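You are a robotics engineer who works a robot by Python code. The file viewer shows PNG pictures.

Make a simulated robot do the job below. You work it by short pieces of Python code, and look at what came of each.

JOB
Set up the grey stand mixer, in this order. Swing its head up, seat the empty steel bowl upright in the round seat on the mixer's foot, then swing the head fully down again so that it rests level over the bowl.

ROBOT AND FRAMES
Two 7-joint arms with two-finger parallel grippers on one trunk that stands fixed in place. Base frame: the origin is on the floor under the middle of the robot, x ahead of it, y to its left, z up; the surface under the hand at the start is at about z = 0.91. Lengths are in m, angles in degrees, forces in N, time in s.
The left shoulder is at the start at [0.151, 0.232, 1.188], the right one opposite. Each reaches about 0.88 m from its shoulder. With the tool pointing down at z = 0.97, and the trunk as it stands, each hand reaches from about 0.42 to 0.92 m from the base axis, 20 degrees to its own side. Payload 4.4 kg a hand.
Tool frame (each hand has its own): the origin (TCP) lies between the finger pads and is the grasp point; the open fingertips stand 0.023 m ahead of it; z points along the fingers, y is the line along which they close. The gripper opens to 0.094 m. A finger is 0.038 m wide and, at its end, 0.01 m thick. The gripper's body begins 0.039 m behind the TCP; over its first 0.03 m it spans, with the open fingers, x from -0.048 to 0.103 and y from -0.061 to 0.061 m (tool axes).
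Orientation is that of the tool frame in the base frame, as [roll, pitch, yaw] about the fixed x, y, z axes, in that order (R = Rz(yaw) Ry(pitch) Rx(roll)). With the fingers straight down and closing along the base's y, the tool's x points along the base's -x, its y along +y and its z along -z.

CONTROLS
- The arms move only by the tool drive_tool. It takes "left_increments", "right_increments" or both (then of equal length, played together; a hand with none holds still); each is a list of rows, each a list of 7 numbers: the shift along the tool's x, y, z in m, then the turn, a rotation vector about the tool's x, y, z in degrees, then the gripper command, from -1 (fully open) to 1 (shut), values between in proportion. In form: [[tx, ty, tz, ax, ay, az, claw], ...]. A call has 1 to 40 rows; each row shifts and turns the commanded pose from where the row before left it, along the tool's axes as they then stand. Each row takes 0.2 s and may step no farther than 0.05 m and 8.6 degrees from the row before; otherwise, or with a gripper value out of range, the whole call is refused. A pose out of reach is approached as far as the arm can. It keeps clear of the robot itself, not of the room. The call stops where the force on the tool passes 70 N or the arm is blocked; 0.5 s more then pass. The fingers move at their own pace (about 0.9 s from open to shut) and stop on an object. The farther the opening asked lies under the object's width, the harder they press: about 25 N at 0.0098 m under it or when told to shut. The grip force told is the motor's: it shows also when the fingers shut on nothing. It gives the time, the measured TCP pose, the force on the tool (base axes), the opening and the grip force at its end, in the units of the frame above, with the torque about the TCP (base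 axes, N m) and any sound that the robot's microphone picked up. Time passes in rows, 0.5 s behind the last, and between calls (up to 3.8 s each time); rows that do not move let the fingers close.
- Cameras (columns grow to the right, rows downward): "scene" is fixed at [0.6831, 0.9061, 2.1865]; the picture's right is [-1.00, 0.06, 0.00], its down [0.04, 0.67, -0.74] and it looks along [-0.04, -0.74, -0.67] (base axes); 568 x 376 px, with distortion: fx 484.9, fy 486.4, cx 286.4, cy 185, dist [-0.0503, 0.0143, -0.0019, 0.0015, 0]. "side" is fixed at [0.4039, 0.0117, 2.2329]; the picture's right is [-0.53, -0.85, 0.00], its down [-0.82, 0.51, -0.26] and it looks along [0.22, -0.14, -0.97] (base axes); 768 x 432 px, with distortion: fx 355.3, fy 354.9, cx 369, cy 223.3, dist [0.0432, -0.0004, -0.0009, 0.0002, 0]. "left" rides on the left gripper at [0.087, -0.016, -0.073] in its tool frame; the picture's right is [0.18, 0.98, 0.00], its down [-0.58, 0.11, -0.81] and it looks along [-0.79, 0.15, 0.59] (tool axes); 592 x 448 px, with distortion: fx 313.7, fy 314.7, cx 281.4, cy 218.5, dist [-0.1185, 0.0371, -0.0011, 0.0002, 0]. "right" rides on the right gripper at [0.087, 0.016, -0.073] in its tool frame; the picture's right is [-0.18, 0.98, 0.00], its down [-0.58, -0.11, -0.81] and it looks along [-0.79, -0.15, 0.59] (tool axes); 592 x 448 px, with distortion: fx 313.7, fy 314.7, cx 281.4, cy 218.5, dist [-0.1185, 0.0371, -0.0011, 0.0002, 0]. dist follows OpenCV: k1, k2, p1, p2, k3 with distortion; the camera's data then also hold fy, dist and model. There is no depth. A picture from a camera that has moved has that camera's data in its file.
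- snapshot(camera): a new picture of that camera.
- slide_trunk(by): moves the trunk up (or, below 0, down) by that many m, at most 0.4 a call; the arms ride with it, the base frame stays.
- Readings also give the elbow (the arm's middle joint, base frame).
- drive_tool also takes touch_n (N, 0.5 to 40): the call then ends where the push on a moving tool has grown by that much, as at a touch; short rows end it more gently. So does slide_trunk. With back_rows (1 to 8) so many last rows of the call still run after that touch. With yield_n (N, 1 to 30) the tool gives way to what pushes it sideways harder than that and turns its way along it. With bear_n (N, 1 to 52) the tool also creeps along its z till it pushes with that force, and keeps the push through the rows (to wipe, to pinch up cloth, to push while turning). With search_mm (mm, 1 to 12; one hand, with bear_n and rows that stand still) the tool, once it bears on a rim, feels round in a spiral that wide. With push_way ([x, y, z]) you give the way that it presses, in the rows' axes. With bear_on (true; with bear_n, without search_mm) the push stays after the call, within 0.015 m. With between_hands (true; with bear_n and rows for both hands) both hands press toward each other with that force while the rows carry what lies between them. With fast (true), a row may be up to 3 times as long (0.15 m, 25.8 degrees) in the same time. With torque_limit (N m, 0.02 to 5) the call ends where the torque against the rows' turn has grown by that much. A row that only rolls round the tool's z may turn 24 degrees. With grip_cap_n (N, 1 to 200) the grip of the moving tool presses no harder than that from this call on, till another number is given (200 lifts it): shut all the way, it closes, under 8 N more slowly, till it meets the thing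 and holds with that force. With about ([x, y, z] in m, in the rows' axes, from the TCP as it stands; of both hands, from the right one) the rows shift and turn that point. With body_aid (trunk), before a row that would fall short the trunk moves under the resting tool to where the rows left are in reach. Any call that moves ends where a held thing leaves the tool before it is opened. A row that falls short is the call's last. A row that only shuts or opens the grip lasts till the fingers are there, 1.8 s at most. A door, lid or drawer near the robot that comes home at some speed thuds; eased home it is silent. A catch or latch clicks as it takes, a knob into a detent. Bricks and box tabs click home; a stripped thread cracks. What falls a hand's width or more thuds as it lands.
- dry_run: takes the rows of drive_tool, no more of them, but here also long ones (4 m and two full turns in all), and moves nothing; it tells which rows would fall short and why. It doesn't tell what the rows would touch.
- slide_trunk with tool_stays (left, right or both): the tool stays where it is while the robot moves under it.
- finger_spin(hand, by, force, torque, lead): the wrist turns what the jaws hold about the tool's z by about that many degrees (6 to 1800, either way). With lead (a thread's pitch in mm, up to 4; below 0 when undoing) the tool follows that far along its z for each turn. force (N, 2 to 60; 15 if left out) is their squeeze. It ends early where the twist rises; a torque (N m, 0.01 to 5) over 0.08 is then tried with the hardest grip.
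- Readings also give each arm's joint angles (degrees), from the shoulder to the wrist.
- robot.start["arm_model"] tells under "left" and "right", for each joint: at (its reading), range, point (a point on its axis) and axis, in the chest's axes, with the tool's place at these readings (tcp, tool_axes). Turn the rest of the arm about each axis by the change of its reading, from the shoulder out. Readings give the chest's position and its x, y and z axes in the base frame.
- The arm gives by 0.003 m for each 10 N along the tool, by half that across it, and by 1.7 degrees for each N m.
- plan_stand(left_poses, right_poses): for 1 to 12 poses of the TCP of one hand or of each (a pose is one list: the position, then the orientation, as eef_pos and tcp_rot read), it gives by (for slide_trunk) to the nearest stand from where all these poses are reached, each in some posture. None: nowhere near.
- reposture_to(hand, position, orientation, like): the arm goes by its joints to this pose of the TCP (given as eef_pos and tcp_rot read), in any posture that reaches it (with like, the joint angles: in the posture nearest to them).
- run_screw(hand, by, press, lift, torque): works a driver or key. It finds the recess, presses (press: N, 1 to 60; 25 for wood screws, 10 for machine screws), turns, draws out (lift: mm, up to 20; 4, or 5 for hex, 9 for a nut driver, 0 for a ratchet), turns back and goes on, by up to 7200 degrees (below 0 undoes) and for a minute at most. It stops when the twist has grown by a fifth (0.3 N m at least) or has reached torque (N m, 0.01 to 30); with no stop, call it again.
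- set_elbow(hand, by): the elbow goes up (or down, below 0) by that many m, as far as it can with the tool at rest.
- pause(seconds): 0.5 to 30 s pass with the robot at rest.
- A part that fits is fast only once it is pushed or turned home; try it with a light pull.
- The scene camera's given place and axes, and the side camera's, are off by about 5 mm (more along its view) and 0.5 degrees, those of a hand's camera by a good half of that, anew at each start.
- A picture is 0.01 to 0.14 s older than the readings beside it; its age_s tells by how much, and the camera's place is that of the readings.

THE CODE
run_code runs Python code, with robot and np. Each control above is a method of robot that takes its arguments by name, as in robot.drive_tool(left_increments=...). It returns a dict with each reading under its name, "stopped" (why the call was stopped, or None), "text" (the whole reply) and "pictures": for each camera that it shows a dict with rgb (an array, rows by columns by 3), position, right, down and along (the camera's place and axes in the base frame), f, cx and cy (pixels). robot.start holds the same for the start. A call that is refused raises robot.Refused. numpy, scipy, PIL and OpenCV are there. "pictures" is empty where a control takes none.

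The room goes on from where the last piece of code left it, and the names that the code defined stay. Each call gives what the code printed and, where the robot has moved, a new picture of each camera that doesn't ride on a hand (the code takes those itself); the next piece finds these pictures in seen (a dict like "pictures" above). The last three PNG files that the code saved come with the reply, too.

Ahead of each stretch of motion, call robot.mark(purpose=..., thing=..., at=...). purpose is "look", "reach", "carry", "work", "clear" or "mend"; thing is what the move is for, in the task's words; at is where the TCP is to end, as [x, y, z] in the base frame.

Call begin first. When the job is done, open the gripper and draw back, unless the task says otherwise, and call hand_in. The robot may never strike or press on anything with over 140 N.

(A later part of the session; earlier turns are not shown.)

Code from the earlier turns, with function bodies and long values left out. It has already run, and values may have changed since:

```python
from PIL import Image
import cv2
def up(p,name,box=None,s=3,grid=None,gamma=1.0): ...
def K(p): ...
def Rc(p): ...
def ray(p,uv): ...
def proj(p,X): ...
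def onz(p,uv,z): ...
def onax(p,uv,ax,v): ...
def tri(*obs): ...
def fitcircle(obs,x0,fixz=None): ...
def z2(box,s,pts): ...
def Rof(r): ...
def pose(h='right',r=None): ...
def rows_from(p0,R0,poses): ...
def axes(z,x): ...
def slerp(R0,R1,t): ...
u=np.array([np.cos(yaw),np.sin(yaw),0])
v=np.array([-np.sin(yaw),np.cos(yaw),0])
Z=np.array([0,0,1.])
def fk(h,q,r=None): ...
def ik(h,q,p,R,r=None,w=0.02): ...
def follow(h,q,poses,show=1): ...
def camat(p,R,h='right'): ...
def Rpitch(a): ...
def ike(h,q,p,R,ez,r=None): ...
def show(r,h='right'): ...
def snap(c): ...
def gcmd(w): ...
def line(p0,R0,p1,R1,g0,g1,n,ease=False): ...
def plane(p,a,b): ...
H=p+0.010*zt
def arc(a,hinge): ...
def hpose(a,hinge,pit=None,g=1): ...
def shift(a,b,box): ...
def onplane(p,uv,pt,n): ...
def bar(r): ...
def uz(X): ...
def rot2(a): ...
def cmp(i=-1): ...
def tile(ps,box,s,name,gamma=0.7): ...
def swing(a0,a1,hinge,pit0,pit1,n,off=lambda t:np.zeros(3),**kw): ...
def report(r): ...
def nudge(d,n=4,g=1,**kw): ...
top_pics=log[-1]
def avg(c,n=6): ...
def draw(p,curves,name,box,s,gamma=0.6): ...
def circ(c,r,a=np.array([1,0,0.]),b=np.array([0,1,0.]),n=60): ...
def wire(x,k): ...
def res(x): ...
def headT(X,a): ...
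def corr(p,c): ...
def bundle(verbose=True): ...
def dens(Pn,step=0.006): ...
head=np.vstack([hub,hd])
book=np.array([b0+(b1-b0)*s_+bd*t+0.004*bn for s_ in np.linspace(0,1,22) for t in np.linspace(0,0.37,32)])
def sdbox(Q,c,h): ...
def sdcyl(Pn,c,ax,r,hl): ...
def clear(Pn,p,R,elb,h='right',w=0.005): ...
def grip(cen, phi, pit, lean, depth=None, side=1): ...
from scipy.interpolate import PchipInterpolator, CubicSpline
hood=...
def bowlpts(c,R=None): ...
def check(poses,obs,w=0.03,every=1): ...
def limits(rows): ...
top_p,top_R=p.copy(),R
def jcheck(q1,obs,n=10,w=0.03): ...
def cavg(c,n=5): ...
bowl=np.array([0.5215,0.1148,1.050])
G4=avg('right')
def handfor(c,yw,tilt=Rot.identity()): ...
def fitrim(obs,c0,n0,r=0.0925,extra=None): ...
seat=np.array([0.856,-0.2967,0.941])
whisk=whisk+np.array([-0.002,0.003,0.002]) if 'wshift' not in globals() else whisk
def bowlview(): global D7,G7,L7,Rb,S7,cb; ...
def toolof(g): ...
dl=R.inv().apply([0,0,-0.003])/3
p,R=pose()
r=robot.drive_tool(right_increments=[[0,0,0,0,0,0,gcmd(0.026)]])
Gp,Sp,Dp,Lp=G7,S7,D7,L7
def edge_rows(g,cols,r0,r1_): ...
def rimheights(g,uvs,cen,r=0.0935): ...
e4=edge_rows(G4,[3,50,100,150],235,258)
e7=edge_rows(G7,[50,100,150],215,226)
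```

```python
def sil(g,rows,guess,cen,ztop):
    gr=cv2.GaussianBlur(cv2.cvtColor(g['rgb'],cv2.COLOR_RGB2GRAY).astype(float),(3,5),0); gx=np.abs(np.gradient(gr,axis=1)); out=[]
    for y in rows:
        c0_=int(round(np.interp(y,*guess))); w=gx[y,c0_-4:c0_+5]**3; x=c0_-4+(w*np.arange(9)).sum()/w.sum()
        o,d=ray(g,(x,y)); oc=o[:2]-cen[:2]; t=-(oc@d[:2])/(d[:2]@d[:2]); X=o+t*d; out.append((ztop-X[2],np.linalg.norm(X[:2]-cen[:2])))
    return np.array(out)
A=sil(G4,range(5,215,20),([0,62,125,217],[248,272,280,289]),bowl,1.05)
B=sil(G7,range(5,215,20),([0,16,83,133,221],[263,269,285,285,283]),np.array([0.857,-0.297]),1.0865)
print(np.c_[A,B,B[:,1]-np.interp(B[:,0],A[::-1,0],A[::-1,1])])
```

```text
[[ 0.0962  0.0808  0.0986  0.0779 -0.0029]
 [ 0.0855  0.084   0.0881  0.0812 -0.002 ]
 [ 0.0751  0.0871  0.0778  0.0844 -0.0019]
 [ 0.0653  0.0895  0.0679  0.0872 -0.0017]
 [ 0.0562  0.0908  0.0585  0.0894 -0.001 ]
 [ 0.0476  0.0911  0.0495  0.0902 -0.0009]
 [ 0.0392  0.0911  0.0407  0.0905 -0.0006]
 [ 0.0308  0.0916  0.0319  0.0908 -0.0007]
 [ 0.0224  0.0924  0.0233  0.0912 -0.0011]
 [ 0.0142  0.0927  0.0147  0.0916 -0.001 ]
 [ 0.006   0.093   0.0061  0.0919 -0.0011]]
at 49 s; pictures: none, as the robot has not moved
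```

```python
bseat=np.array([0.8565,-0.2975,1.0865])
p,R=pose(); zt=R.apply([0,0,1]); th=np.array([zt[0],zt[1],0]); 
phi=np.radians(53); nn=np.array([np.cos(phi),np.sin(phi),0]); tt=np.array([np.sin(phi),-np.cos(phi),0])
Rtop=Rpitch(-3); ztop=Rtop.apply([0,0,1])
bar_top=top_p+0.010*top_R.apply([0,0,1])+np.array([0,0,0.0005]); print(bar_top)
pre2=bar_top-0.06*ztop
knots=[0,0.09,0.17,0.36,0.6,0.82,1]
pts_=[p,p+0.024*Z-0.011*tt,p+0.05*Z-0.025*tt+0.004*nn,[0.85,-0.15,1.20],[0.785,-0.17,1.30],[0.772,-0.255,1.355],pre2]
cs=CubicSpline(knots,pts_,bc_type=('natural',(1,0.2*u+0.03*Z-0.06*v)))
rs=PchipInterpolator([0,0.15,0.36,0.6,0.82,1],[0,0,0.2,0.6,0.93,1])
n=26
poses=[(cs(t),slerp(R,Rtop,float(rs(t))),gcmd(0.026)) for t in np.arange(1,n+1)/n]
rows=rows_from(p,R,poses);print(limits(rows))
check(poses,{'hood':hood,'wh':whisk,'head':head,'book':book,'bowl':bowlpts(bseat)},w=0.026)
print(robot.dry_run(right_increments=rows)['text'])
```

```text
[ 0.8595 -0.293   1.3711]
(np.float64(0.02057986109936545), np.float64(7.250034379585352))
0 [ 0.903 -0.217  1.088] [ 112   38  -87   47 -114   83 -111] 0.0 [ 0.53 -0.3   1.22] {'hood': (0.148, 'fore'), 'wh': (0.02, 'rail'), 'head': (0.07, 'back'), 'book': (0.197, 'fore'), 'bowl': (-0.017, 'fing')}
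1 [ 0.899 -0.214  1.098] [ 113   39  -87   48 -114   84 -111] 0.0 [ 0.53 -0.3   1.23] {'hood': (0.14, 'fore'), 'wh': (0.018, 'rail'), 'head': (0.067, 'back'), 'book': (0.198, 'fore'), 'bowl': (-0.012, 'fing')}
2 [ 0.895 -0.21   1.109] [ 114   39  -87   49 -114   85 -111] 0.0 [ 0.52 -0.3   1.23] {'hood': (0.132, 'fore'), 'wh': (0.017, 'rail'), 'head': (0.064, 'back'), 'book': (0.2, 'fore'), 'bowl': (-0.002, 'fing')}
3 [ 0.891 -0.204  1.122] [ 115   39  -87   50 -113   86 -111] 0.0 [ 0.52 -0.3   1.24] {'hood': (0.123, 'fore'), 'wh': (0.017, 'rail'), 'head': (0.062, 'back'), 'book': (0.204, 'fore'), 'bowl': (0.007, 'fing')}
4 [ 0.886 -0.196  1.136] [ 116   40  -86   52 -113   87 -109] 0.0 [ 0.52 -0.3   1.25] {'hood': (0.113, 'fore'), 'wh': (0.017, 'rail'), 'head': (0.062, 'back'), 'book': (0.206, 'fore'), 'bowl': (0.021, 'fing')}
5 [ 0.879 -0.185  1.149] [ 117   41  -85   55 -113   87 -105] 0.0 [ 0.52 -0.31  1.26] {'hood': (0.103, 'fore'), 'wh': (0.024, 'rail'), 'head': (0.066, 'back'), 'book': (0.204, 'fore'), 'bowl': (0.035, 'fing')}
6 [ 0.872 -0.173  1.164] [ 118   43  -84   59 -114   87 -101] 0.0 [ 0.52 -0.31  1.26] {'hood': (0.093, 'fore'), 'wh': (0.037, 'rail'), 'head': (0.074, 'back'), 'book': (0.201, 'fore'), 'bowl': (0.049, 'fing')}
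7 [ 0.863 -0.162  1.179] [ 118   44  -83   64 -114   86  -95] 0.0 [ 0.51 -0.32  1.27] {'hood': (0.084, 'fore'), 'wh': (0.044, 'fing'), 'head': (0.084, 'back'), 'book': (0.197, 'fore'), 'bowl': (0.064, 'fing')}
8 [ 0.854 -0.153  1.194] [ 119   46  -81   68 -115   86  -90] 0.0 [ 0.51 -0.33  1.28] {'hood': (0.074, 'fore'), 'wh': (0.047, 'fing'), 'head': (0.09, 'back'), 'book': (0.192, 'fore'), 'bowl': (0.081, 'fing')}
9 [ 0.843 -0.146  1.21 ] [ 119   48  -80   72 -116   85  -85] 0.0 [ 0.5  -0.34  1.28] {'hood': (0.064, 'fore'), 'wh': (0.053, 'fing'), 'head': (0.094, 'back'), 'book': (0.187, 'fore'), 'bowl': (0.098, 'fing')}
10 [ 0.832 -0.143  1.227] [ 120   51  -78   77 -118   84  -79] 0.0 [ 0.5  -0.36  1.29] {'hood': (0.054, 'fore'), 'wh': (0.061, 'fing'), 'head': (0.1, 'back'), 'book': (0.18, 'fore'), 'bowl': (0.114, 'fing')}
11 [ 0.821 -0.144  1.244] [ 119   53  -76   82 -120   82  -72] 0.0 [ 0.49 -0.38  1.29] {'hood': (0.046, 'fore'), 'wh': (0.07, 'fing'), 'head': (0.101, 'fing'), 'book': (0.171, 'fore'), 'bowl': (0.13, 'fing')}
12 [ 0.81  -0.147  1.26 ] [ 119   56  -75   87 -123   80  -66] 0.0 [ 0.48 -0.39  1.29] {'hood': (0.038, 'fore'), 'wh': (0.08, 'fing'), 'head': (0.103, 'fing'), 'book': (0.161, 'fore'), 'bowl': (0.144, 'fing')}
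13 [ 0.799 -0.154  1.276] [ 118   59  -73   91 -126   79  -60] 0.0 [ 0.47 -0.41  1.29] {'hood': (0.031, 'fore'), 'wh': (0.08, 'fing'), 'head': (0.095, 'fing'), 'book': (0.151, 'fore'), 'bowl': (0.158, 'fing')}
14 [ 0.79  -0.163  1.291] [ 118   62  -71   95 -129   77  -54] 0.0 [ 0.46 -0.43  1.29] {'hood': (0.025, 'fore'), 'wh': (0.081, 'fing'), 'head': (0.088, 'fing'), 'book': (0.142, 'fore'), 'bowl': (0.171, 'fing')}
15 [ 0.782 -0.175  1.305] [ 117   65  -69   98 -132   75  -49] 0.0 [ 0.45 -0.44  1.29] {'hood': (0.021, 'fore'), 'wh': (0.082, 'fing'), 'head': (0.083, 'fing'), 'book': (0.132, 'fore'), 'bowl': (0.183, 'fing')}
16 [ 0.776 -0.19   1.318] [ 115   68  -68  101 -136   73  -43] 0.0 [ 0.44 -0.46  1.29] {'hood': (0.022, 'fore'), 'wh': (0.084, 'fing'), 'head': (0.079, 'fing'), 'book': (0.122, 'fore'), 'bowl': (0.195, 'fing')}
17 [ 0.772 -0.205  1.329] [ 113   70  -66  103 -141   71  -37] 0.0 [ 0.43 -0.47  1.28] {'hood': (0.025, 'fore'), 'wh': (0.086, 'fing'), 'head': (0.077, 'fing'), 'book': (0.112, 'fore'), 'bowl': (0.205, 'fing')}
18 [ 0.77  -0.222  1.338] [ 111   73  -64  105 -145   68  -31] 0.0 [ 0.42 -0.49  1.28] {'hood': (0.029, 'fore'), 'wh': (0.09, 'fing'), 'head': (0.074, 'fing'), 'book': (0.102, 'fore'), 'bowl': (0.215, 'rail')}
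19 [ 0.77  -0.237  1.347] [ 110   74  -63  105 -149   66  -26] 0.0 [ 0.41 -0.5   1.27] {'hood': (0.022, 'rail'), 'wh': (0.094, 'fing'), 'head': (0.072, 'fing'), 'book': (0.095, 'fore'), 'bowl': (0.218, 'rail')}
20 [ 0.771 -0.251  1.353] [ 108   75  -62  105 -152   64  -23] 0.0 [ 0.41 -0.5   1.27] {'hood': (0.021, 'rail'), 'wh': (0.097, 'fing'), 'head': (0.069, 'fing'), 'book': (0.091, 'fore'), 'bowl': (0.221, 'rail')}
21 [ 0.774 -0.263  1.358] [ 107   76  -61  104 -154   63  -21] 0.0 [ 0.4  -0.51  1.26] {'hood': (0.02, 'rail'), 'wh': (0.099, 'fing'), 'head': (0.066, 'fing'), 'book': (0.09, 'fore'), 'bowl': (0.223, 'rail')}
22 [ 0.779 -0.271  1.362] [ 106   77  -60  103 -155   61  -19] 0.0 [ 0.4  -0.51  1.26] {'hood': (0.019, 'rail'), 'wh': (0.1, 'fing'), 'head': (0.062, 'fing'), 'book': (0.088, 'fore'), 'bowl': (0.225, 'rail')}
23 [ 0.786 -0.278  1.365] [ 106   76  -60  102 -157   60  -18] 0.0 [ 0.4  -0.51  1.26] {'hood': (0.017, 'rail'), 'wh': (0.101, 'fing'), 'head': (0.058, 'fing'), 'book': (0.086, 'fore'), 'bowl': (0.226, 'rail')}
24 [ 0.793 -0.283  1.367] [ 105   76  -60  101 -158   58  -17] 0.0 [ 0.4  -0.51  1.26] {'hood': (0.016, 'rail'), 'wh': (0.102, 'fing'), 'head': (0.053, 'fing'), 'book': (0.084, 'fore'), 'bowl': (0.227, 'rail')}
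25 [ 0.8   -0.287  1.368] [ 105   76  -60   99 -158   57  -17] 0.0 [ 0.41 -0.51  1.26] {'hood': (0.015, 'rail'), 'wh': (0.101, 'rail'), 'head': (0.049, 'fing'), 'book': (0.083, 'fore'), 'bowl': (0.228, 'rail')}
every row is in reach
at 49 s; pictures: scene, side
```

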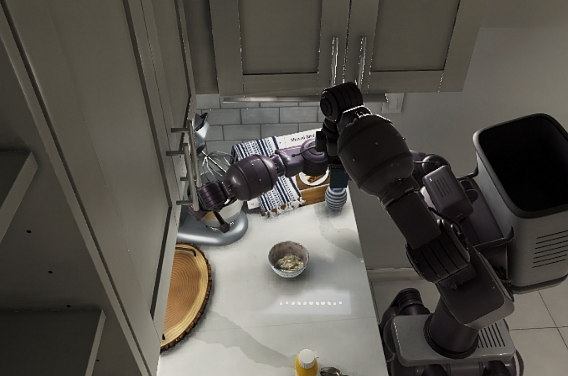

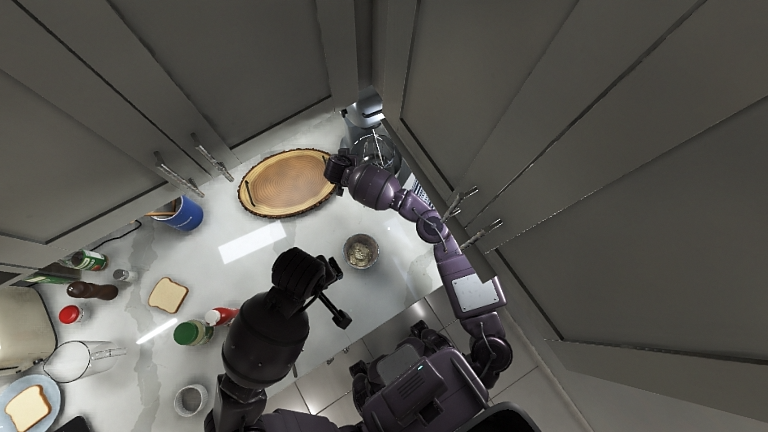

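```python
pts_=[p,p+0.024*Z-0.011*tt,p+0.05*Z-0.025*tt+0.004*nn,[0.85,-0.15,1.195],[0.785,-0.168,1.28],[0.772,-0.255,1.35],pre2]
cs=CubicSpline(knots,pts_,bc_type=('natural',(1,0.2*u+0.03*Z-0.06*v)))
rs=PchipInterpolator([0,0.15,0.36,0.6,0.82,1],[0,0,0.24,0.68,0.96,1])
n=24
poses=[(cs(t),slerp(R,Rtop,float(rs(t))),gcmd(0.026)) for t in np.arange(1,n+1)/n]
rows=rows_from(p,R,poses);print(limits(rows))
check(poses,{'hood':hood,'wh':whisk,'book':book,'bowl':bowlpts(bseat)},w=0.026,every=2)
robot.mark(purpose='clear',thing="empty steel bowl",at=poses[7][0].tolist())
r=robot.drive_tool(right_increments=rows[:8]); show(r)
G8=avg('right'); up(G8,'c.png',None,1.7,20,0.7)
if r['stopped'] is None and np.linalg.norm(r['right_force'])<3:
    robot.mark(purpose='reach',thing="handle of the mixer's head",at=(bar_top-0.01*ztop).tolist())
    r=robot.drive_tool(right_increments=rows[8:]); show(r)
G9=avg('right'); S9=cavg('scene'); D9=cavg('side'); L9=cavg('left')
cv=[circ(bseat,0.0935),circ([seat[0],seat[1],0.9452],0.0534)]
draw(S9,cv,'t1.png',(170,100,290,260),5,0.7);draw(L9,cv,'t2.png',(0,20,160,220),4,0.7)
Image.fromarray(np.hstack([np.array(Image.open(f)) for f in('t1.png','t2.png')])).save('a.png')
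draw(G9,[np.array([bar_top-0.025*v,bar_top+0.025*v]),np.array([bar_top,bar_top+0.003*Z])],'b.png',(0,0,592,448),2,0.7)
up(G8,'c.png',None,1.7,20,0.7)
```

```text
(np.float64(0.02325026047414877), np.float64(8.724449361434969))
0 [ 0.902 -0.216  1.088] [ 112   38  -87   47 -114   83 -111] 0.0 [ 0.53 -0.3   1.22] {'hood': (0.147, 'fore'), 'wh': (0.02, 'rail'), 'book': (0.197, 'fore'), 'bowl': (-0.017, 'fing')}
2 [ 0.894 -0.208  1.113] [ 114   39  -87   49 -114   85 -111] 0.0 [ 0.52 -0.3   1.24] {'hood': (0.13, 'fore'), 'wh': (0.017, 'rail'), 'book': (0.201, 'fore'), 'bowl': (-0.001, 'fing')}
4 [ 0.883 -0.192  1.141] [ 116   41  -86   54 -113   87 -107] 0.0 [ 0.52 -0.3   1.25] {'hood': (0.109, 'fore'), 'wh': (0.018, 'rail'), 'book': (0.204, 'fore'), 'bowl': (0.027, 'fing')}
6 [ 0.867 -0.167  1.171] [ 117   45  -83   63 -115   85  -95] 0.0 [ 0.51 -0.33  1.27] {'hood': (0.089, 'fore'), 'wh': (0.042, 'fing'), 'book': (0.192, 'fore'), 'bowl': (0.055, 'fing')}
8 [ 0.846 -0.147  1.2  ] [ 118   49  -79   74 -118   83  -81] 0.0 [ 0.5  -0.35  1.28] {'hood': (0.072, 'fore'), 'wh': (0.051, 'fing'), 'book': (0.177, 'fore'), 'bowl': (0.087, 'fing')}
10 [ 0.822 -0.142  1.23 ] [ 117   55  -76   85 -124   79  -66] 0.0 [ 0.49 -0.39  1.28] {'hood': (0.061, 'fore'), 'wh': (0.063, 'fing'), 'book': (0.155, 'fore'), 'bowl': (0.117, 'fing')}
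12 [ 0.798 -0.152  1.259] [ 115   61  -72   96 -134   75  -49] 0.0 [ 0.47 -0.42  1.28] {'hood': (0.056, 'fore'), 'wh': (0.077, 'fing'), 'book': (0.13, 'fore'), 'bowl': (0.144, 'fing')}
14 [ 0.78  -0.177  1.289] [ 112   66  -68  103 -142   73  -37] 0.0 [ 0.45 -0.46  1.27] {'hood': (0.05, 'fore'), 'wh': (0.07, 'fing'), 'book': (0.109, 'fore'), 'bowl': (0.17, 'fing')}
16 [ 0.771 -0.211  1.319] [ 109   71  -64  106 -150   69  -27] 0.0 [ 0.43 -0.48  1.26] {'hood': (0.05, 'fore'), 'wh': (0.075, 'fing'), 'book': (0.092, 'fore'), 'bowl': (0.197, 'rail')}
18 [ 0.77  -0.245  1.344] [ 106   75  -61  106 -156   65  -19] 0.0 [ 0.41 -0.5   1.26] {'hood': (0.034, 'rail'), 'wh': (0.09, 'fing'), 'book': (0.084, 'fore'), 'bowl': (0.211, 'rail')}
20 [ 0.778 -0.27   1.359] [ 106   76  -60  104 -157   62  -17] 0.0 [ 0.4  -0.51  1.26] {'hood': (0.022, 'rail'), 'wh': (0.099, 'fing'), 'book': (0.085, 'fore'), 'bowl': (0.222, 'rail')}
22 [ 0.792 -0.283  1.366] [ 105   76  -59  101 -158   59  -17] 0.0 [ 0.4  -0.51  1.26] {'hood': (0.017, 'rail'), 'wh': (0.101, 'fing'), 'book': (0.083, 'fore'), 'bowl': (0.227, 'rail')}
23 [ 0.8   -0.287  1.368] [ 105   76  -59   99 -158   57  -17] 0.0 [ 0.41 -0.51  1.26] {'hood': (0.015, 'rail'), 'wh': (0.101, 'rail'), 'book': (0.082, 'fore'), 'bowl': (0.228, 'rail')}
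{'stopped': None, 'time': 51.3, 'right_eef_pos': [0.8577, -0.1584, 1.1833], 'right_tcp_rot': [166.1, 40.3, 131.2], 'right_force': [0.5, 0.2, 0.6], 'right_wrist_torque': [-0.01, 0.03, 0.01], 'right_grip_width': 0.0261, 'right_finger_force': 0.0, 'right_joint angles': [117.7, 47.2, -81.5, 69.0, -116.0, 83.1, -87.7], 'right_elbow': [0.51, -0.3389, 1.2717], "right joints allow a turn about the tool's z of": [280.0, -80.0], 'chest position': [0.1125, -0.0005, 1.1575]}
["right joints allow a turn about the tool's z of: [280.0, -80.0]"]
Traceback (most recent call last):
  File "code53", line 14, in <module>
    r=robot.drive_tool(right_increments=rows[8:]); show(r)
Refused: row 4 steps farther than a row can; nothing moved
at 51 s; pictures: scene, side, c.png
```

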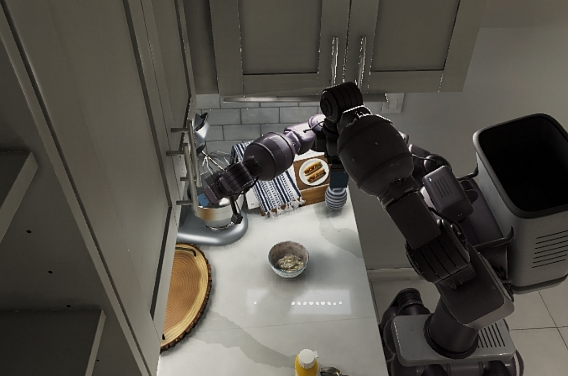

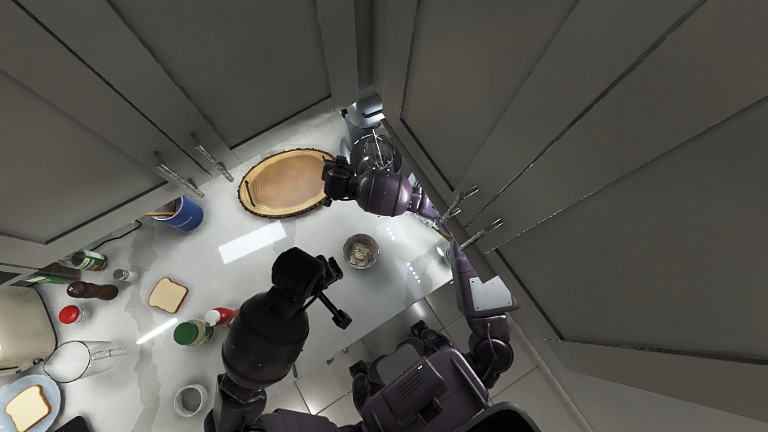

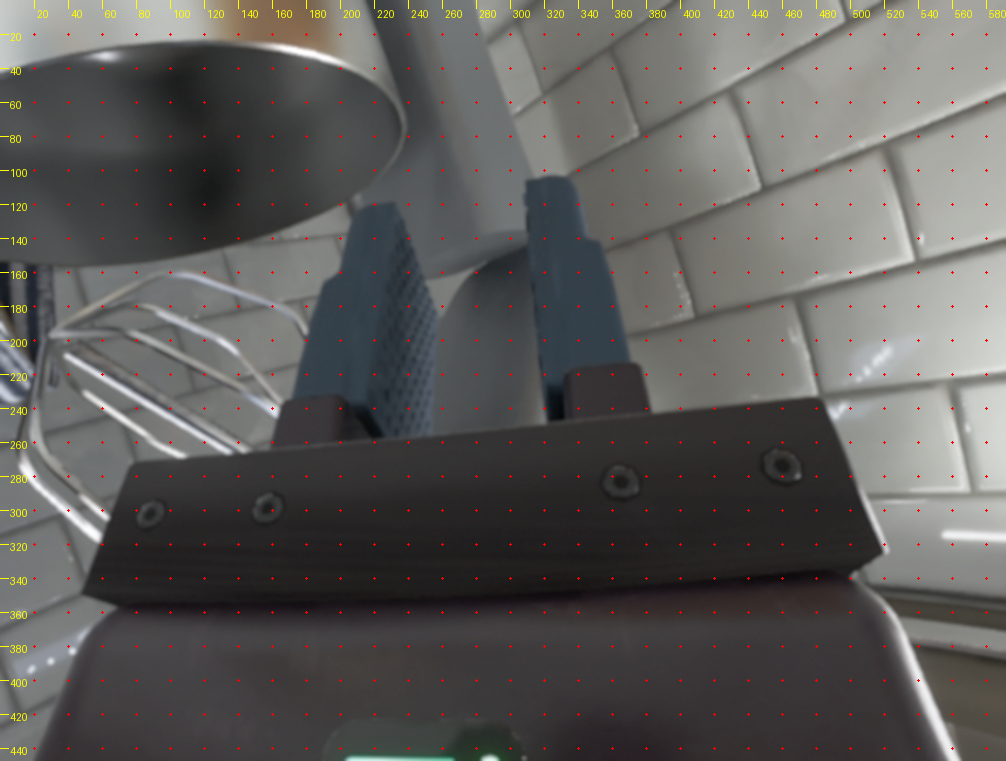

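```python
rest=[(cs(t),slerp(R,Rtop,float(rs(t))),gcmd(0.026)) for t in np.linspace(8/24,1,19)[1:]]
rows=rows_from(poses[7][0],poses[7][1],rest);print(limits(rows))
robot.mark(purpose='reach',thing="handle of the mixer's head",at=(bar_top-0.01*ztop).tolist())
r=robot.drive_tool(right_increments=rows); show(r)
G9=avg('right'); S9=cavg('scene'); D9=cavg('side'); L9=cavg('left')
cv=[circ(bseat,0.0935),circ([seat[0],seat[1],0.9452],0.0534)]
draw(S9,cv,'t1.png',(170,100,290,260),5,0.7);draw(L9,cv,'t2.png',(0,20,160,220),4,0.7)
Image.fromarray(np.hstack([np.array(Image.open(f)) for f in('t1.png','t2.png')])).save('a.png')
draw(G9,[np.array([bar_top-0.025*v,bar_top+0.025*v]),np.array([bar_top,bar_top+0.003*Z])],'b.png',(0,0,592,448),2,0.7)
draw(G8,cv[:1],'c.png',(0,0,300,200),3,0.7)
```

```text
(np.float64(0.020696698096855867), np.float64(7.731017361712388))
{'stopped': None, 'time': 55.9, 'right_eef_pos': [0.8009, -0.2894, 1.365], 'right_tcp_rot': [86.7, -0.2, 83.9], 'right_force': [0.4, -0.5, 0.0], 'right_wrist_torque': [-0.01, -0.02, 0.01], 'right_grip_width': 0.0261, 'right_finger_force': 0.1, 'right_joint angles': [105.5, 76.1, -61.0, 99.0, -158.8, 56.5, -15.7], 'right_elbow': [0.4036, -0.5086, 1.2577], "right joints allow a turn about the tool's z of": [210.0, -200.0], 'chest position': [0.1125, -0.0001, 1.1588]}
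["right joints allow a turn about the tool's z of: [210.0, -200.0]"]
at 56 s; pictures: scene, side, a.png, b.png, c.png
```

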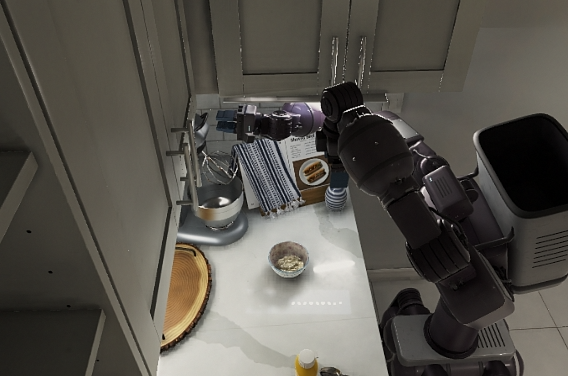

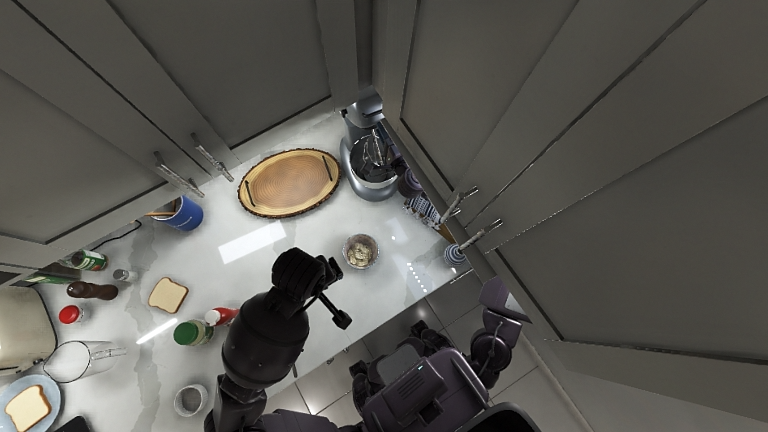

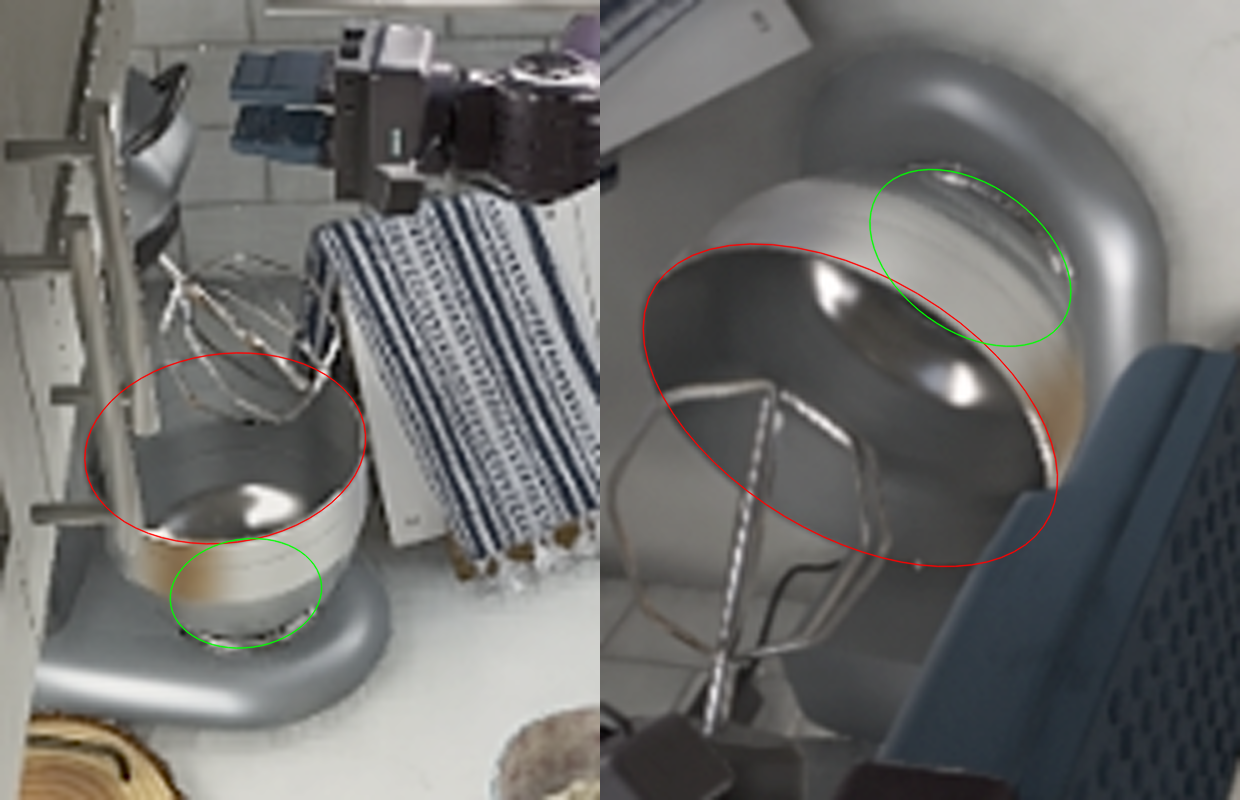

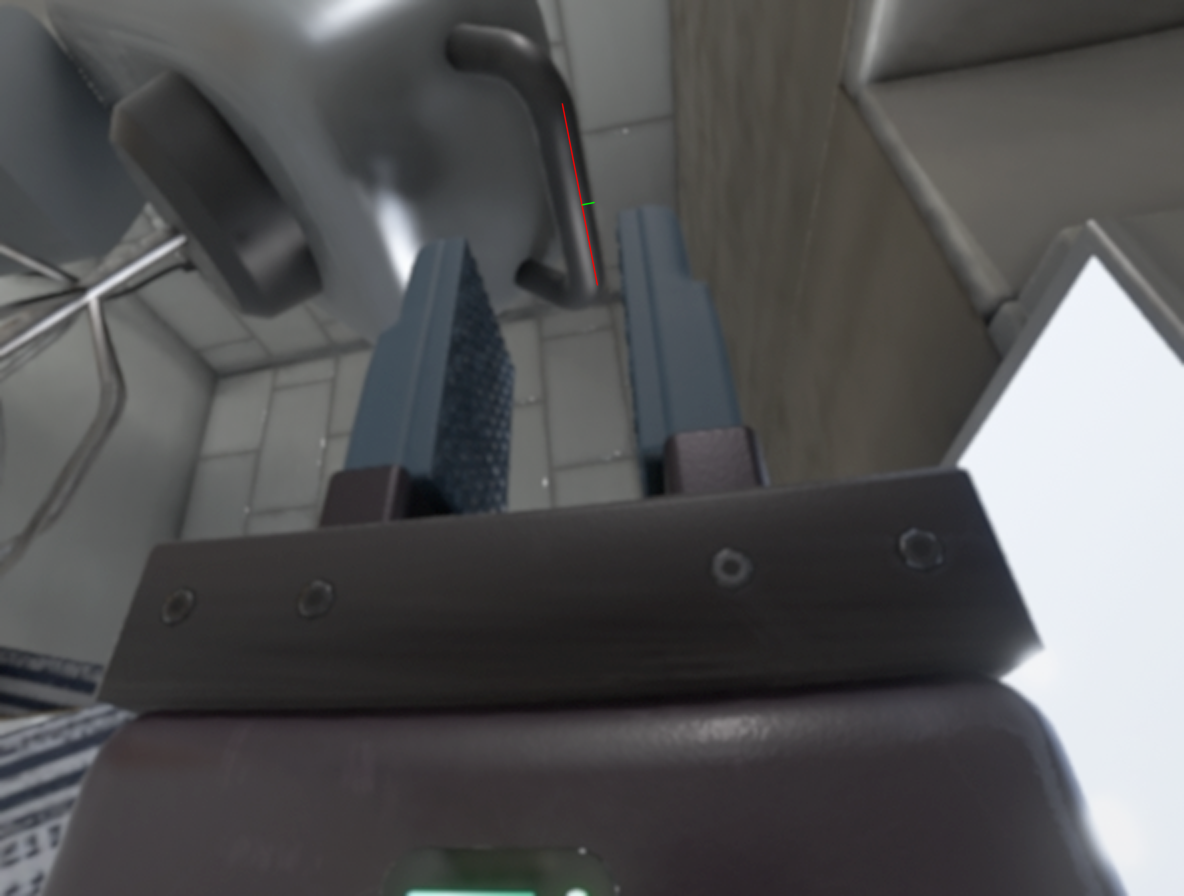

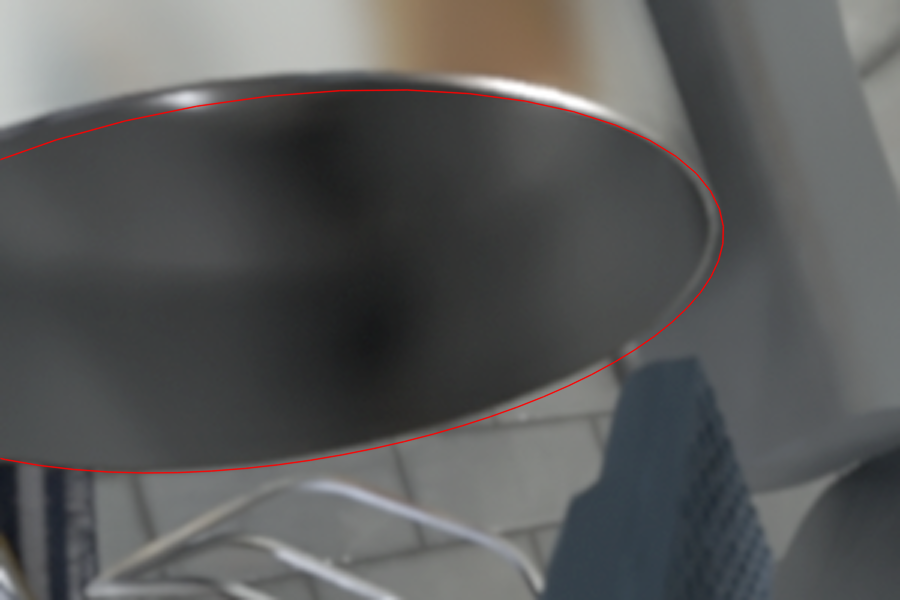

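```python
p,R=pose()
pg=bar_top-0.0105*ztop-0.001*v-0.002*Z
poses=line(p,R,pg+0.002*Z,Rtop,gcmd(0.020),gcmd(0.020),6,ease=True)
robot.mark(purpose='reach',thing="handle of the mixer's head",at=pg.tolist())
r=robot.drive_tool(right_increments=rows_from(p,R,poses),touch_n=5); show(r)
G10=avg('right')
tile([top_pics[1],G10],(150,30,370,270),3,'a.png')
```

```text
{'stopped': None, 'time': 58.3, 'right_eef_pos': [0.8495, -0.2931, 1.3703], 'right_tcp_rot': [86.7, -0.2, 83.9], 'right_force': [0.1, 0.1, -0.5], 'right_wrist_torque': [0.0, -0.04, -0.02], 'right_grip_width': 0.02, 'right_finger_force': 0.1, 'right_joint angles': [106.5, 70.6, -61.4, 87.8, -158.9, 51.0, -19.1], 'right_elbow': [0.4314, -0.4828, 1.257], "right joints allow a turn about the tool's z of": [220.0, -210.0], 'chest position': [0.1127, -0.0001, 1.1588]}
["right joints allow a turn about the tool's z of: [220.0, -210.0]"]
at 58 s; pictures: scene, side, a.png
```

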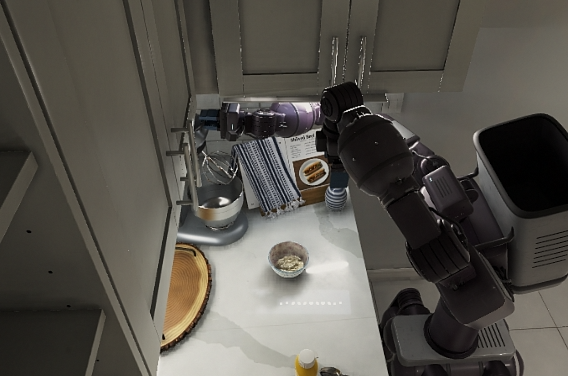

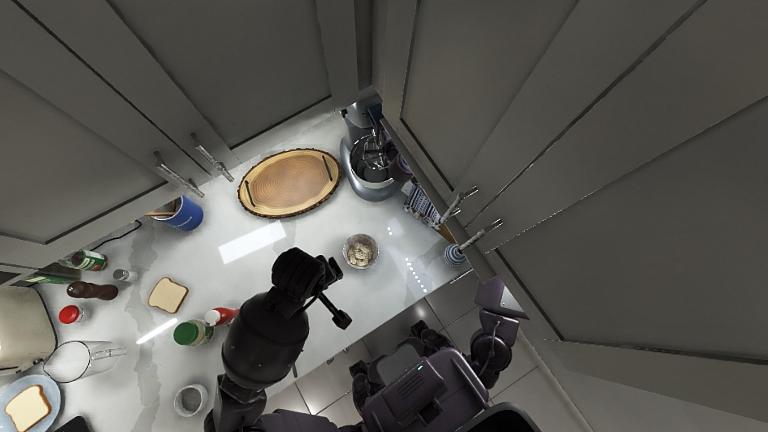

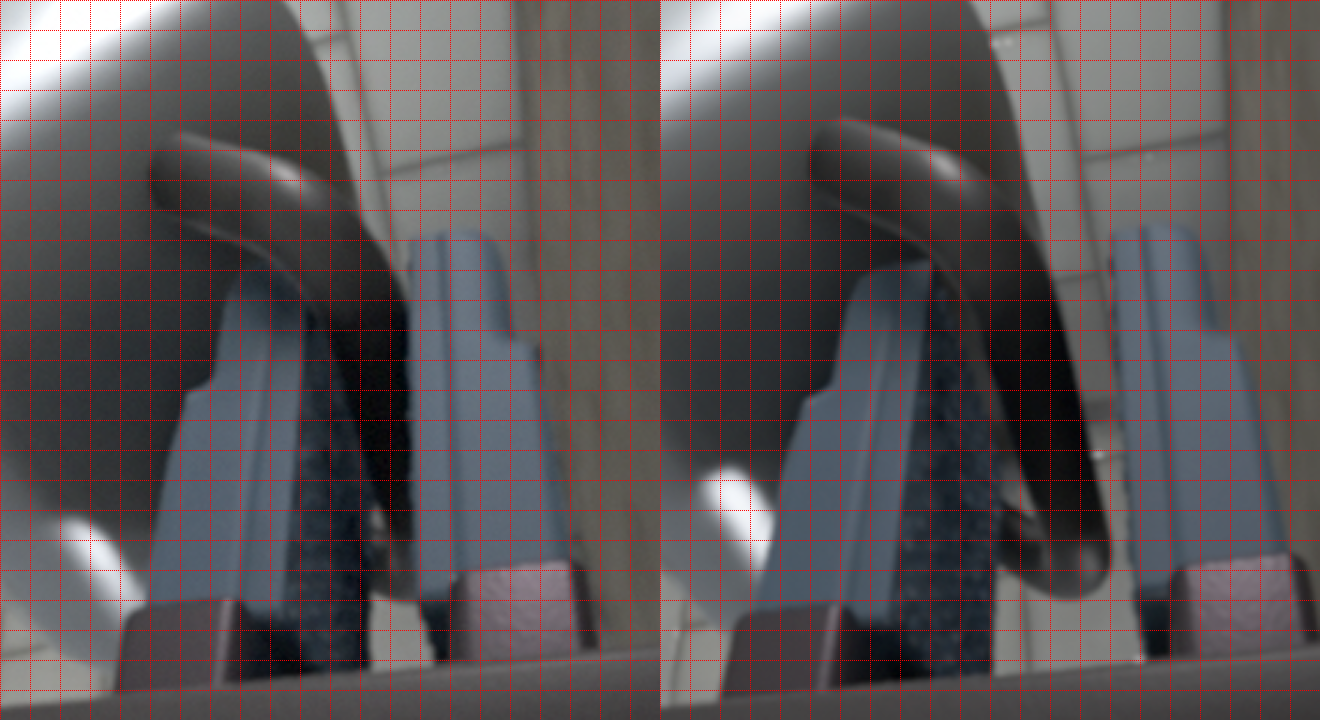

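```python
p,R=pose(); dl=R.inv().apply([0,0,-0.0015])
r=robot.drive_tool(right_increments=[[*map(float,dl),0,0,0,1],[0,0,0,0,0,0,1]]); show(r)
hinge=H+0.2965*u-0.0354*Z
print(uz(bar(r)),uz(arc(42.6,hinge)),(bar(r)-H)@v)
def swing(a0,a1,pit0,pit1,n,off=lambda t:np.zeros(3),ease=0.5,**kw):
    st=hpose(a0,hinge,pit0); poses=[]
    ts=np.arange(1,n+1)/n; ts=(1-ease)*ts+ease*(3*ts**2-2*ts**3)
    for t in ts:
        p,R,g=hpose(a0+(a1-a0)*t,hinge,pit0+(pit1-pit0)*t); poses.append((p+off(t),R,g))
    check(poses,{'hood':hood,'book':book},w=0.01,every=4)
    robot.mark(purpose='work',thing="mixer's head, swing down",at=hpose(0,hinge,15)[0].tolist())
    r=robot.drive_tool(right_increments=rows_from(st[0],st[1],poses),**kw); show(r)
    b=bar(r); rad=(b-hinge); rad-=v*(rad@v); L=np.linalg.norm(rad); rad/=L; tan=np.cross(v,rad); F=np.array(r['right_force'])
    ang=np.degrees(np.arctan2(rad[2],-rad@u)-np.arctan2(0.0354,0.2965))
    print('bar',uz(b),'want',uz(arc(a1,hinge)),'L',L,'angle',ang,'Frad',F@rad,'Ftan',F@tan,'Fv',F@v)
    look(); return r
def look():
    global G9,S9,D9,L9
    G9=avg('right'); S9=cavg('scene'); D9=cavg('side'); L9=cavg('left')
    draw(S9,cv,'t1.png',(170,100,290,260),5,0.7);draw(L9,cv,'t2.png',(0,20,160,220),4,0.7)
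    Image.fromarray(np.hstack([np.array(Image.open(f)) for f in('t1.png','t2.png')])).save('a.png')
    up(G9,'b.png',None,1.7,20,0.7); draw(D9,cv,'c.png',(320,90,430,215),7,0.7)
r=swing(42.6,26,-3,4,14,off=lambda t:0.001*v*t)
```

```text
{'stopped': None, 'time': 59.0, 'right_eef_pos': [0.8488, -0.2928, 1.3677], 'right_tcp_rot': [86.8, -0.7, 84.1], 'right_force': [-0.2, 0.6, 0.6], 'right_wrist_torque': [0.35, -0.08, 0.0], 'right_grip_width': 0.0094, 'right_finger_force': 25.0, 'right_joint angles': [106.2, 70.6, -61.1, 87.9, -159.1, 51.0, -18.5], 'right_elbow': [0.4311, -0.4827, 1.2537], "right joints allow a turn about the tool's z of": [210.0, -210.0], 'chest position': [0.1126, -0.0001, 1.1588]}
["right joints allow a turn about the tool's z of: [210.0, -210.0]"]
[0.1001 0.1914] [0.1022 0.1914] -0.0028995755173508984
0 [ 0.848 -0.29   1.365] [ 106   70  -61   88 -159   52  -19] 0.0 [ 0.43 -0.48  1.25] {'hood': (0.018, 'wrist'), 'book': (0.084, 'fore')}
4 [ 0.831 -0.288  1.349] [ 105   73  -61   93 -158   55  -18] 0.0 [ 0.42 -0.49  1.25] {'hood': (0.029, 'wrist'), 'book': (0.079, 'fore')}
8 [ 0.811 -0.285  1.326] [ 103   75  -62   99 -156   57  -16] 0.0 [ 0.41 -0.51  1.25] {'hood': (0.046, 'wrist'), 'book': (0.076, 'fore')}
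12 [ 0.797 -0.283  1.307] [ 102   76  -62  103 -156   59  -15] 0.0 [ 0.4  -0.51  1.24] {'hood': (0.06, 'wrist'), 'book': (0.076, 'fore')}
13 [ 0.795 -0.283  1.304] [ 102   77  -62  103 -156   60  -15] 0.0 [ 0.4  -0.51  1.24] {'hood': (0.062, 'wrist'), 'book': (0.076, 'fore')}
{'stopped': None, 'time': 62.1, 'right_eef_pos': [0.7934, -0.2862, 1.3037], 'right_tcp_rot': [93.7, -0.6, 84.2], 'right_force': [-0.7, 2.4, 0.3], 'right_wrist_torque': [0.27, -0.13, 0.21], 'right_grip_width': 0.0094, 'right_finger_force': 24.7, 'right_joint angles': [102.7, 77.6, -62.6, 103.9, -155.4, 59.1, -13.6], 'right_elbow': [0.3994, -0.5176, 1.2473], "right joints allow a turn about the tool's z of": [220.0, -200.0], 'chest position': [0.1135, -0.0004, 1.1574]}
["right joints allow a turn about the tool's z of: [220.0, -200.0]"]
bar [0.0443 0.1262] want [0.0455 0.1264] L 0.2994803054729418 angle 25.842328482271547 Frad 0.9592332674646157 Ftan -0.2583490879206172 Fv 2.3136826245964985
at 62 s; pictures: scene, side, a.png, b.png, c.png
```

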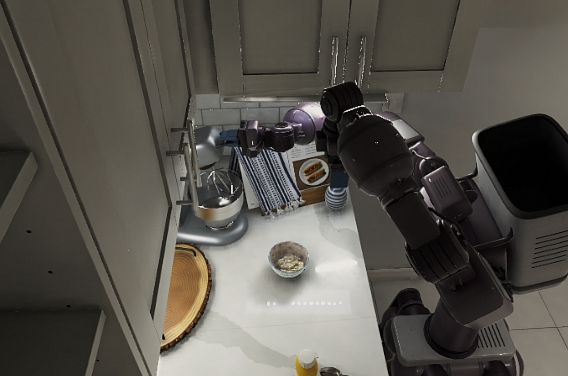

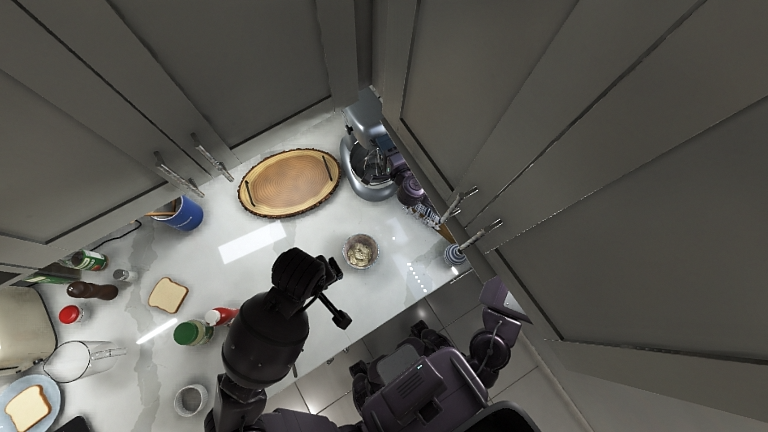

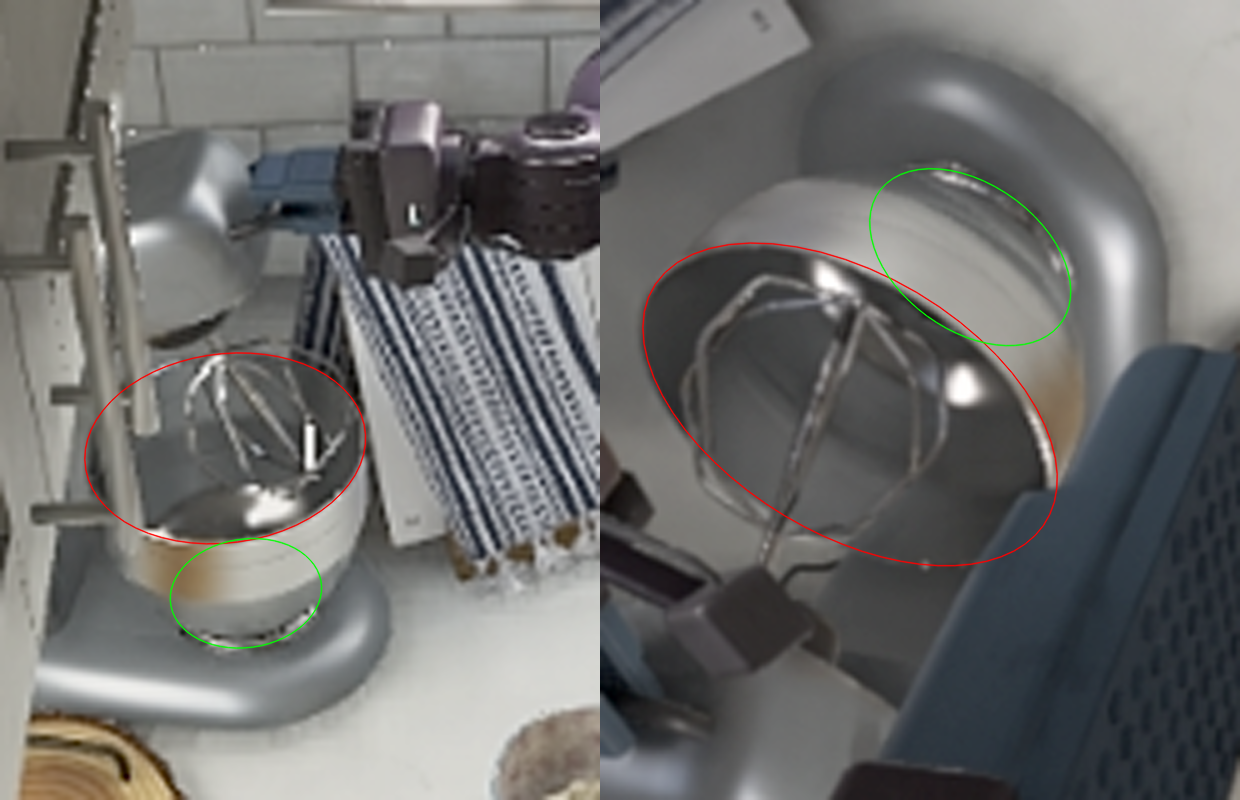

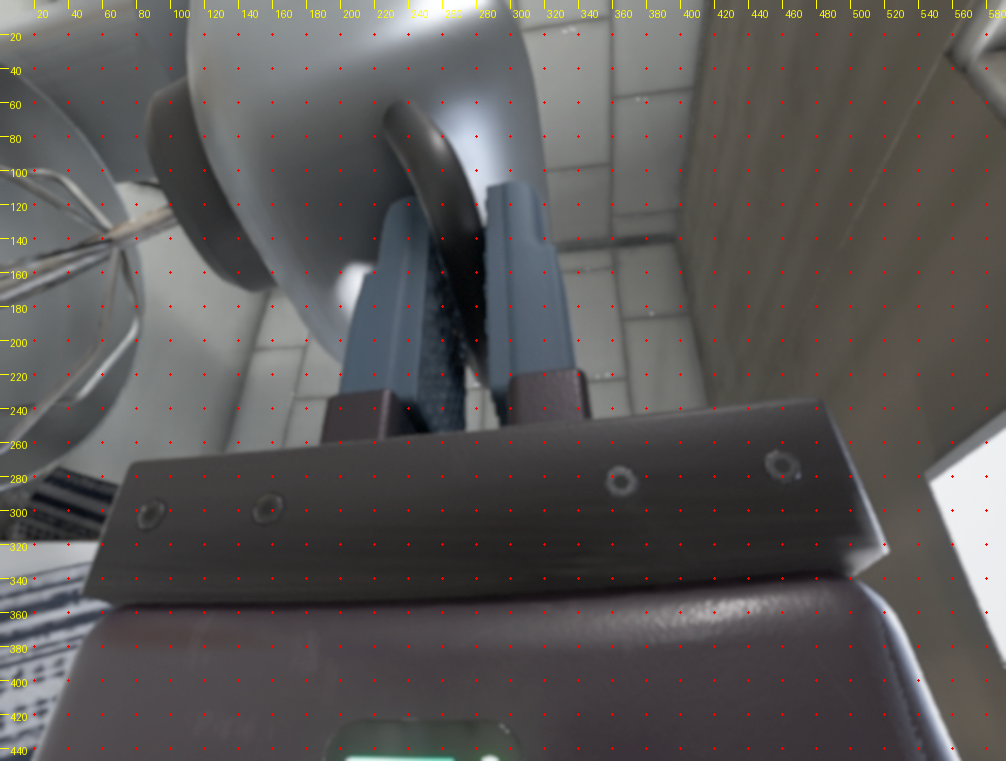

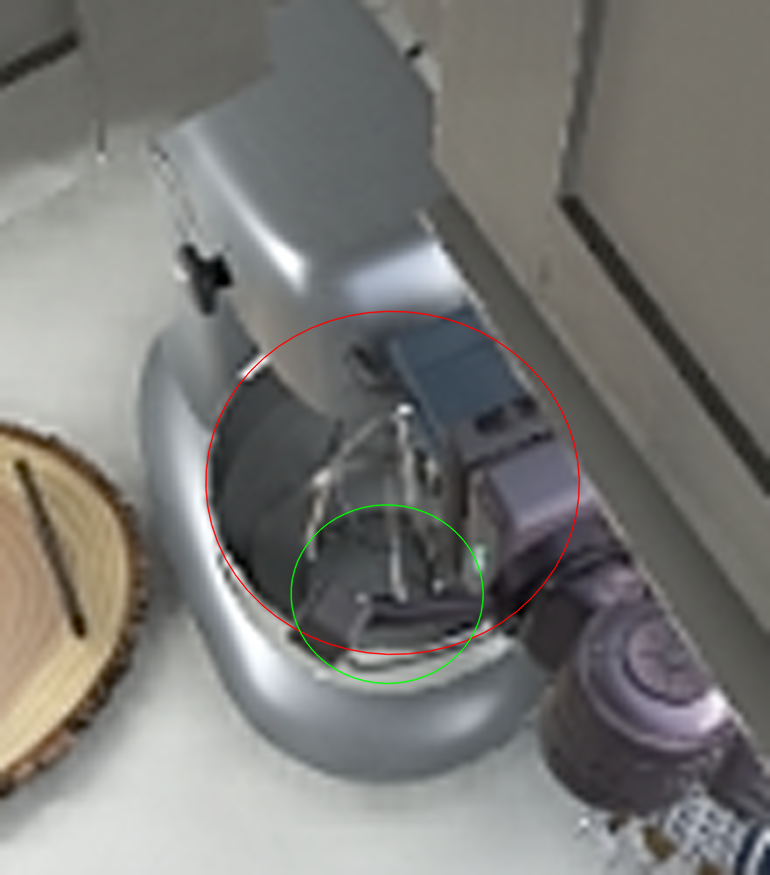

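```python
r=swing(26,2.5,4,18,18,off=lambda t:0.0015*v*t+0.001*u*t)
```

```text
0 [ 0.793 -0.284  1.301] [ 103   77  -63  104 -155   60  -14] 0.0 [ 0.4  -0.52  1.25] {'hood': (0.064, 'wrist'), 'book': (0.078, 'fore')}
4 [ 0.781 -0.282  1.28 ] [ 102   79  -63  107 -153   61  -13] 0.0 [ 0.39 -0.52  1.24] {'hood': (0.077, 'wrist'), 'book': (0.078, 'fore')}
8 [ 0.768 -0.281  1.251] [ 100   80  -64  110 -151   63  -12] 0.0 [ 0.39 -0.53  1.24] {'hood': (0.095, 'wrist'), 'book': (0.076, 'fore')}
12 [ 0.758 -0.279  1.22 ] [  98   80  -65  113 -150   64  -11] 0.0 [ 0.38 -0.53  1.23] {'hood': (0.113, 'fore'), 'book': (0.071, 'fore')}
16 [ 0.754 -0.278  1.197] [  97   80  -66  114 -149   65  -11] 0.0 [ 0.38 -0.53  1.23] {'hood': (0.126, 'fore'), 'book': (0.067, 'fore')}
17 [ 0.753 -0.278  1.193] [  97   80  -66  114 -149   65  -11] 0.0 [ 0.38 -0.53  1.23] {'hood': (0.128, 'fore'), 'book': (0.066, 'fore')}
{'stopped': None, 'time': 66.1, 'right_eef_pos': [0.7501, -0.279, 1.1934], 'right_tcp_rot': [108.0, -0.5, 84.2], 'right_force': [-3.3, 5.2, -0.9], 'right_wrist_torque': [0.25, -0.05, -0.02], 'right_grip_width': 0.0094, 'right_finger_force': 24.9, 'right_joint angles': [96.1, 80.6, -65.3, 114.3, -148.7, 64.2, -10.4], 'right_elbow': [0.3793, -0.5333, 1.2251], "right joints allow a turn about the tool's z of": [220.0, -200.0], 'chest position': [0.1129, -0.0006, 1.1573]}
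["right joints allow a turn about the tool's z of: [220.0, -200.0]"]
bar [0.0001 0.0134] want [0.0018 0.0129] L 0.3004335736604433 angle 2.545427152127894 Frad 3.6283248248111875 Ftan -1.5097952523988585 Fv 4.826569927131765
at 66 s; pictures: scene, side, a.png, b.png, c.png
```

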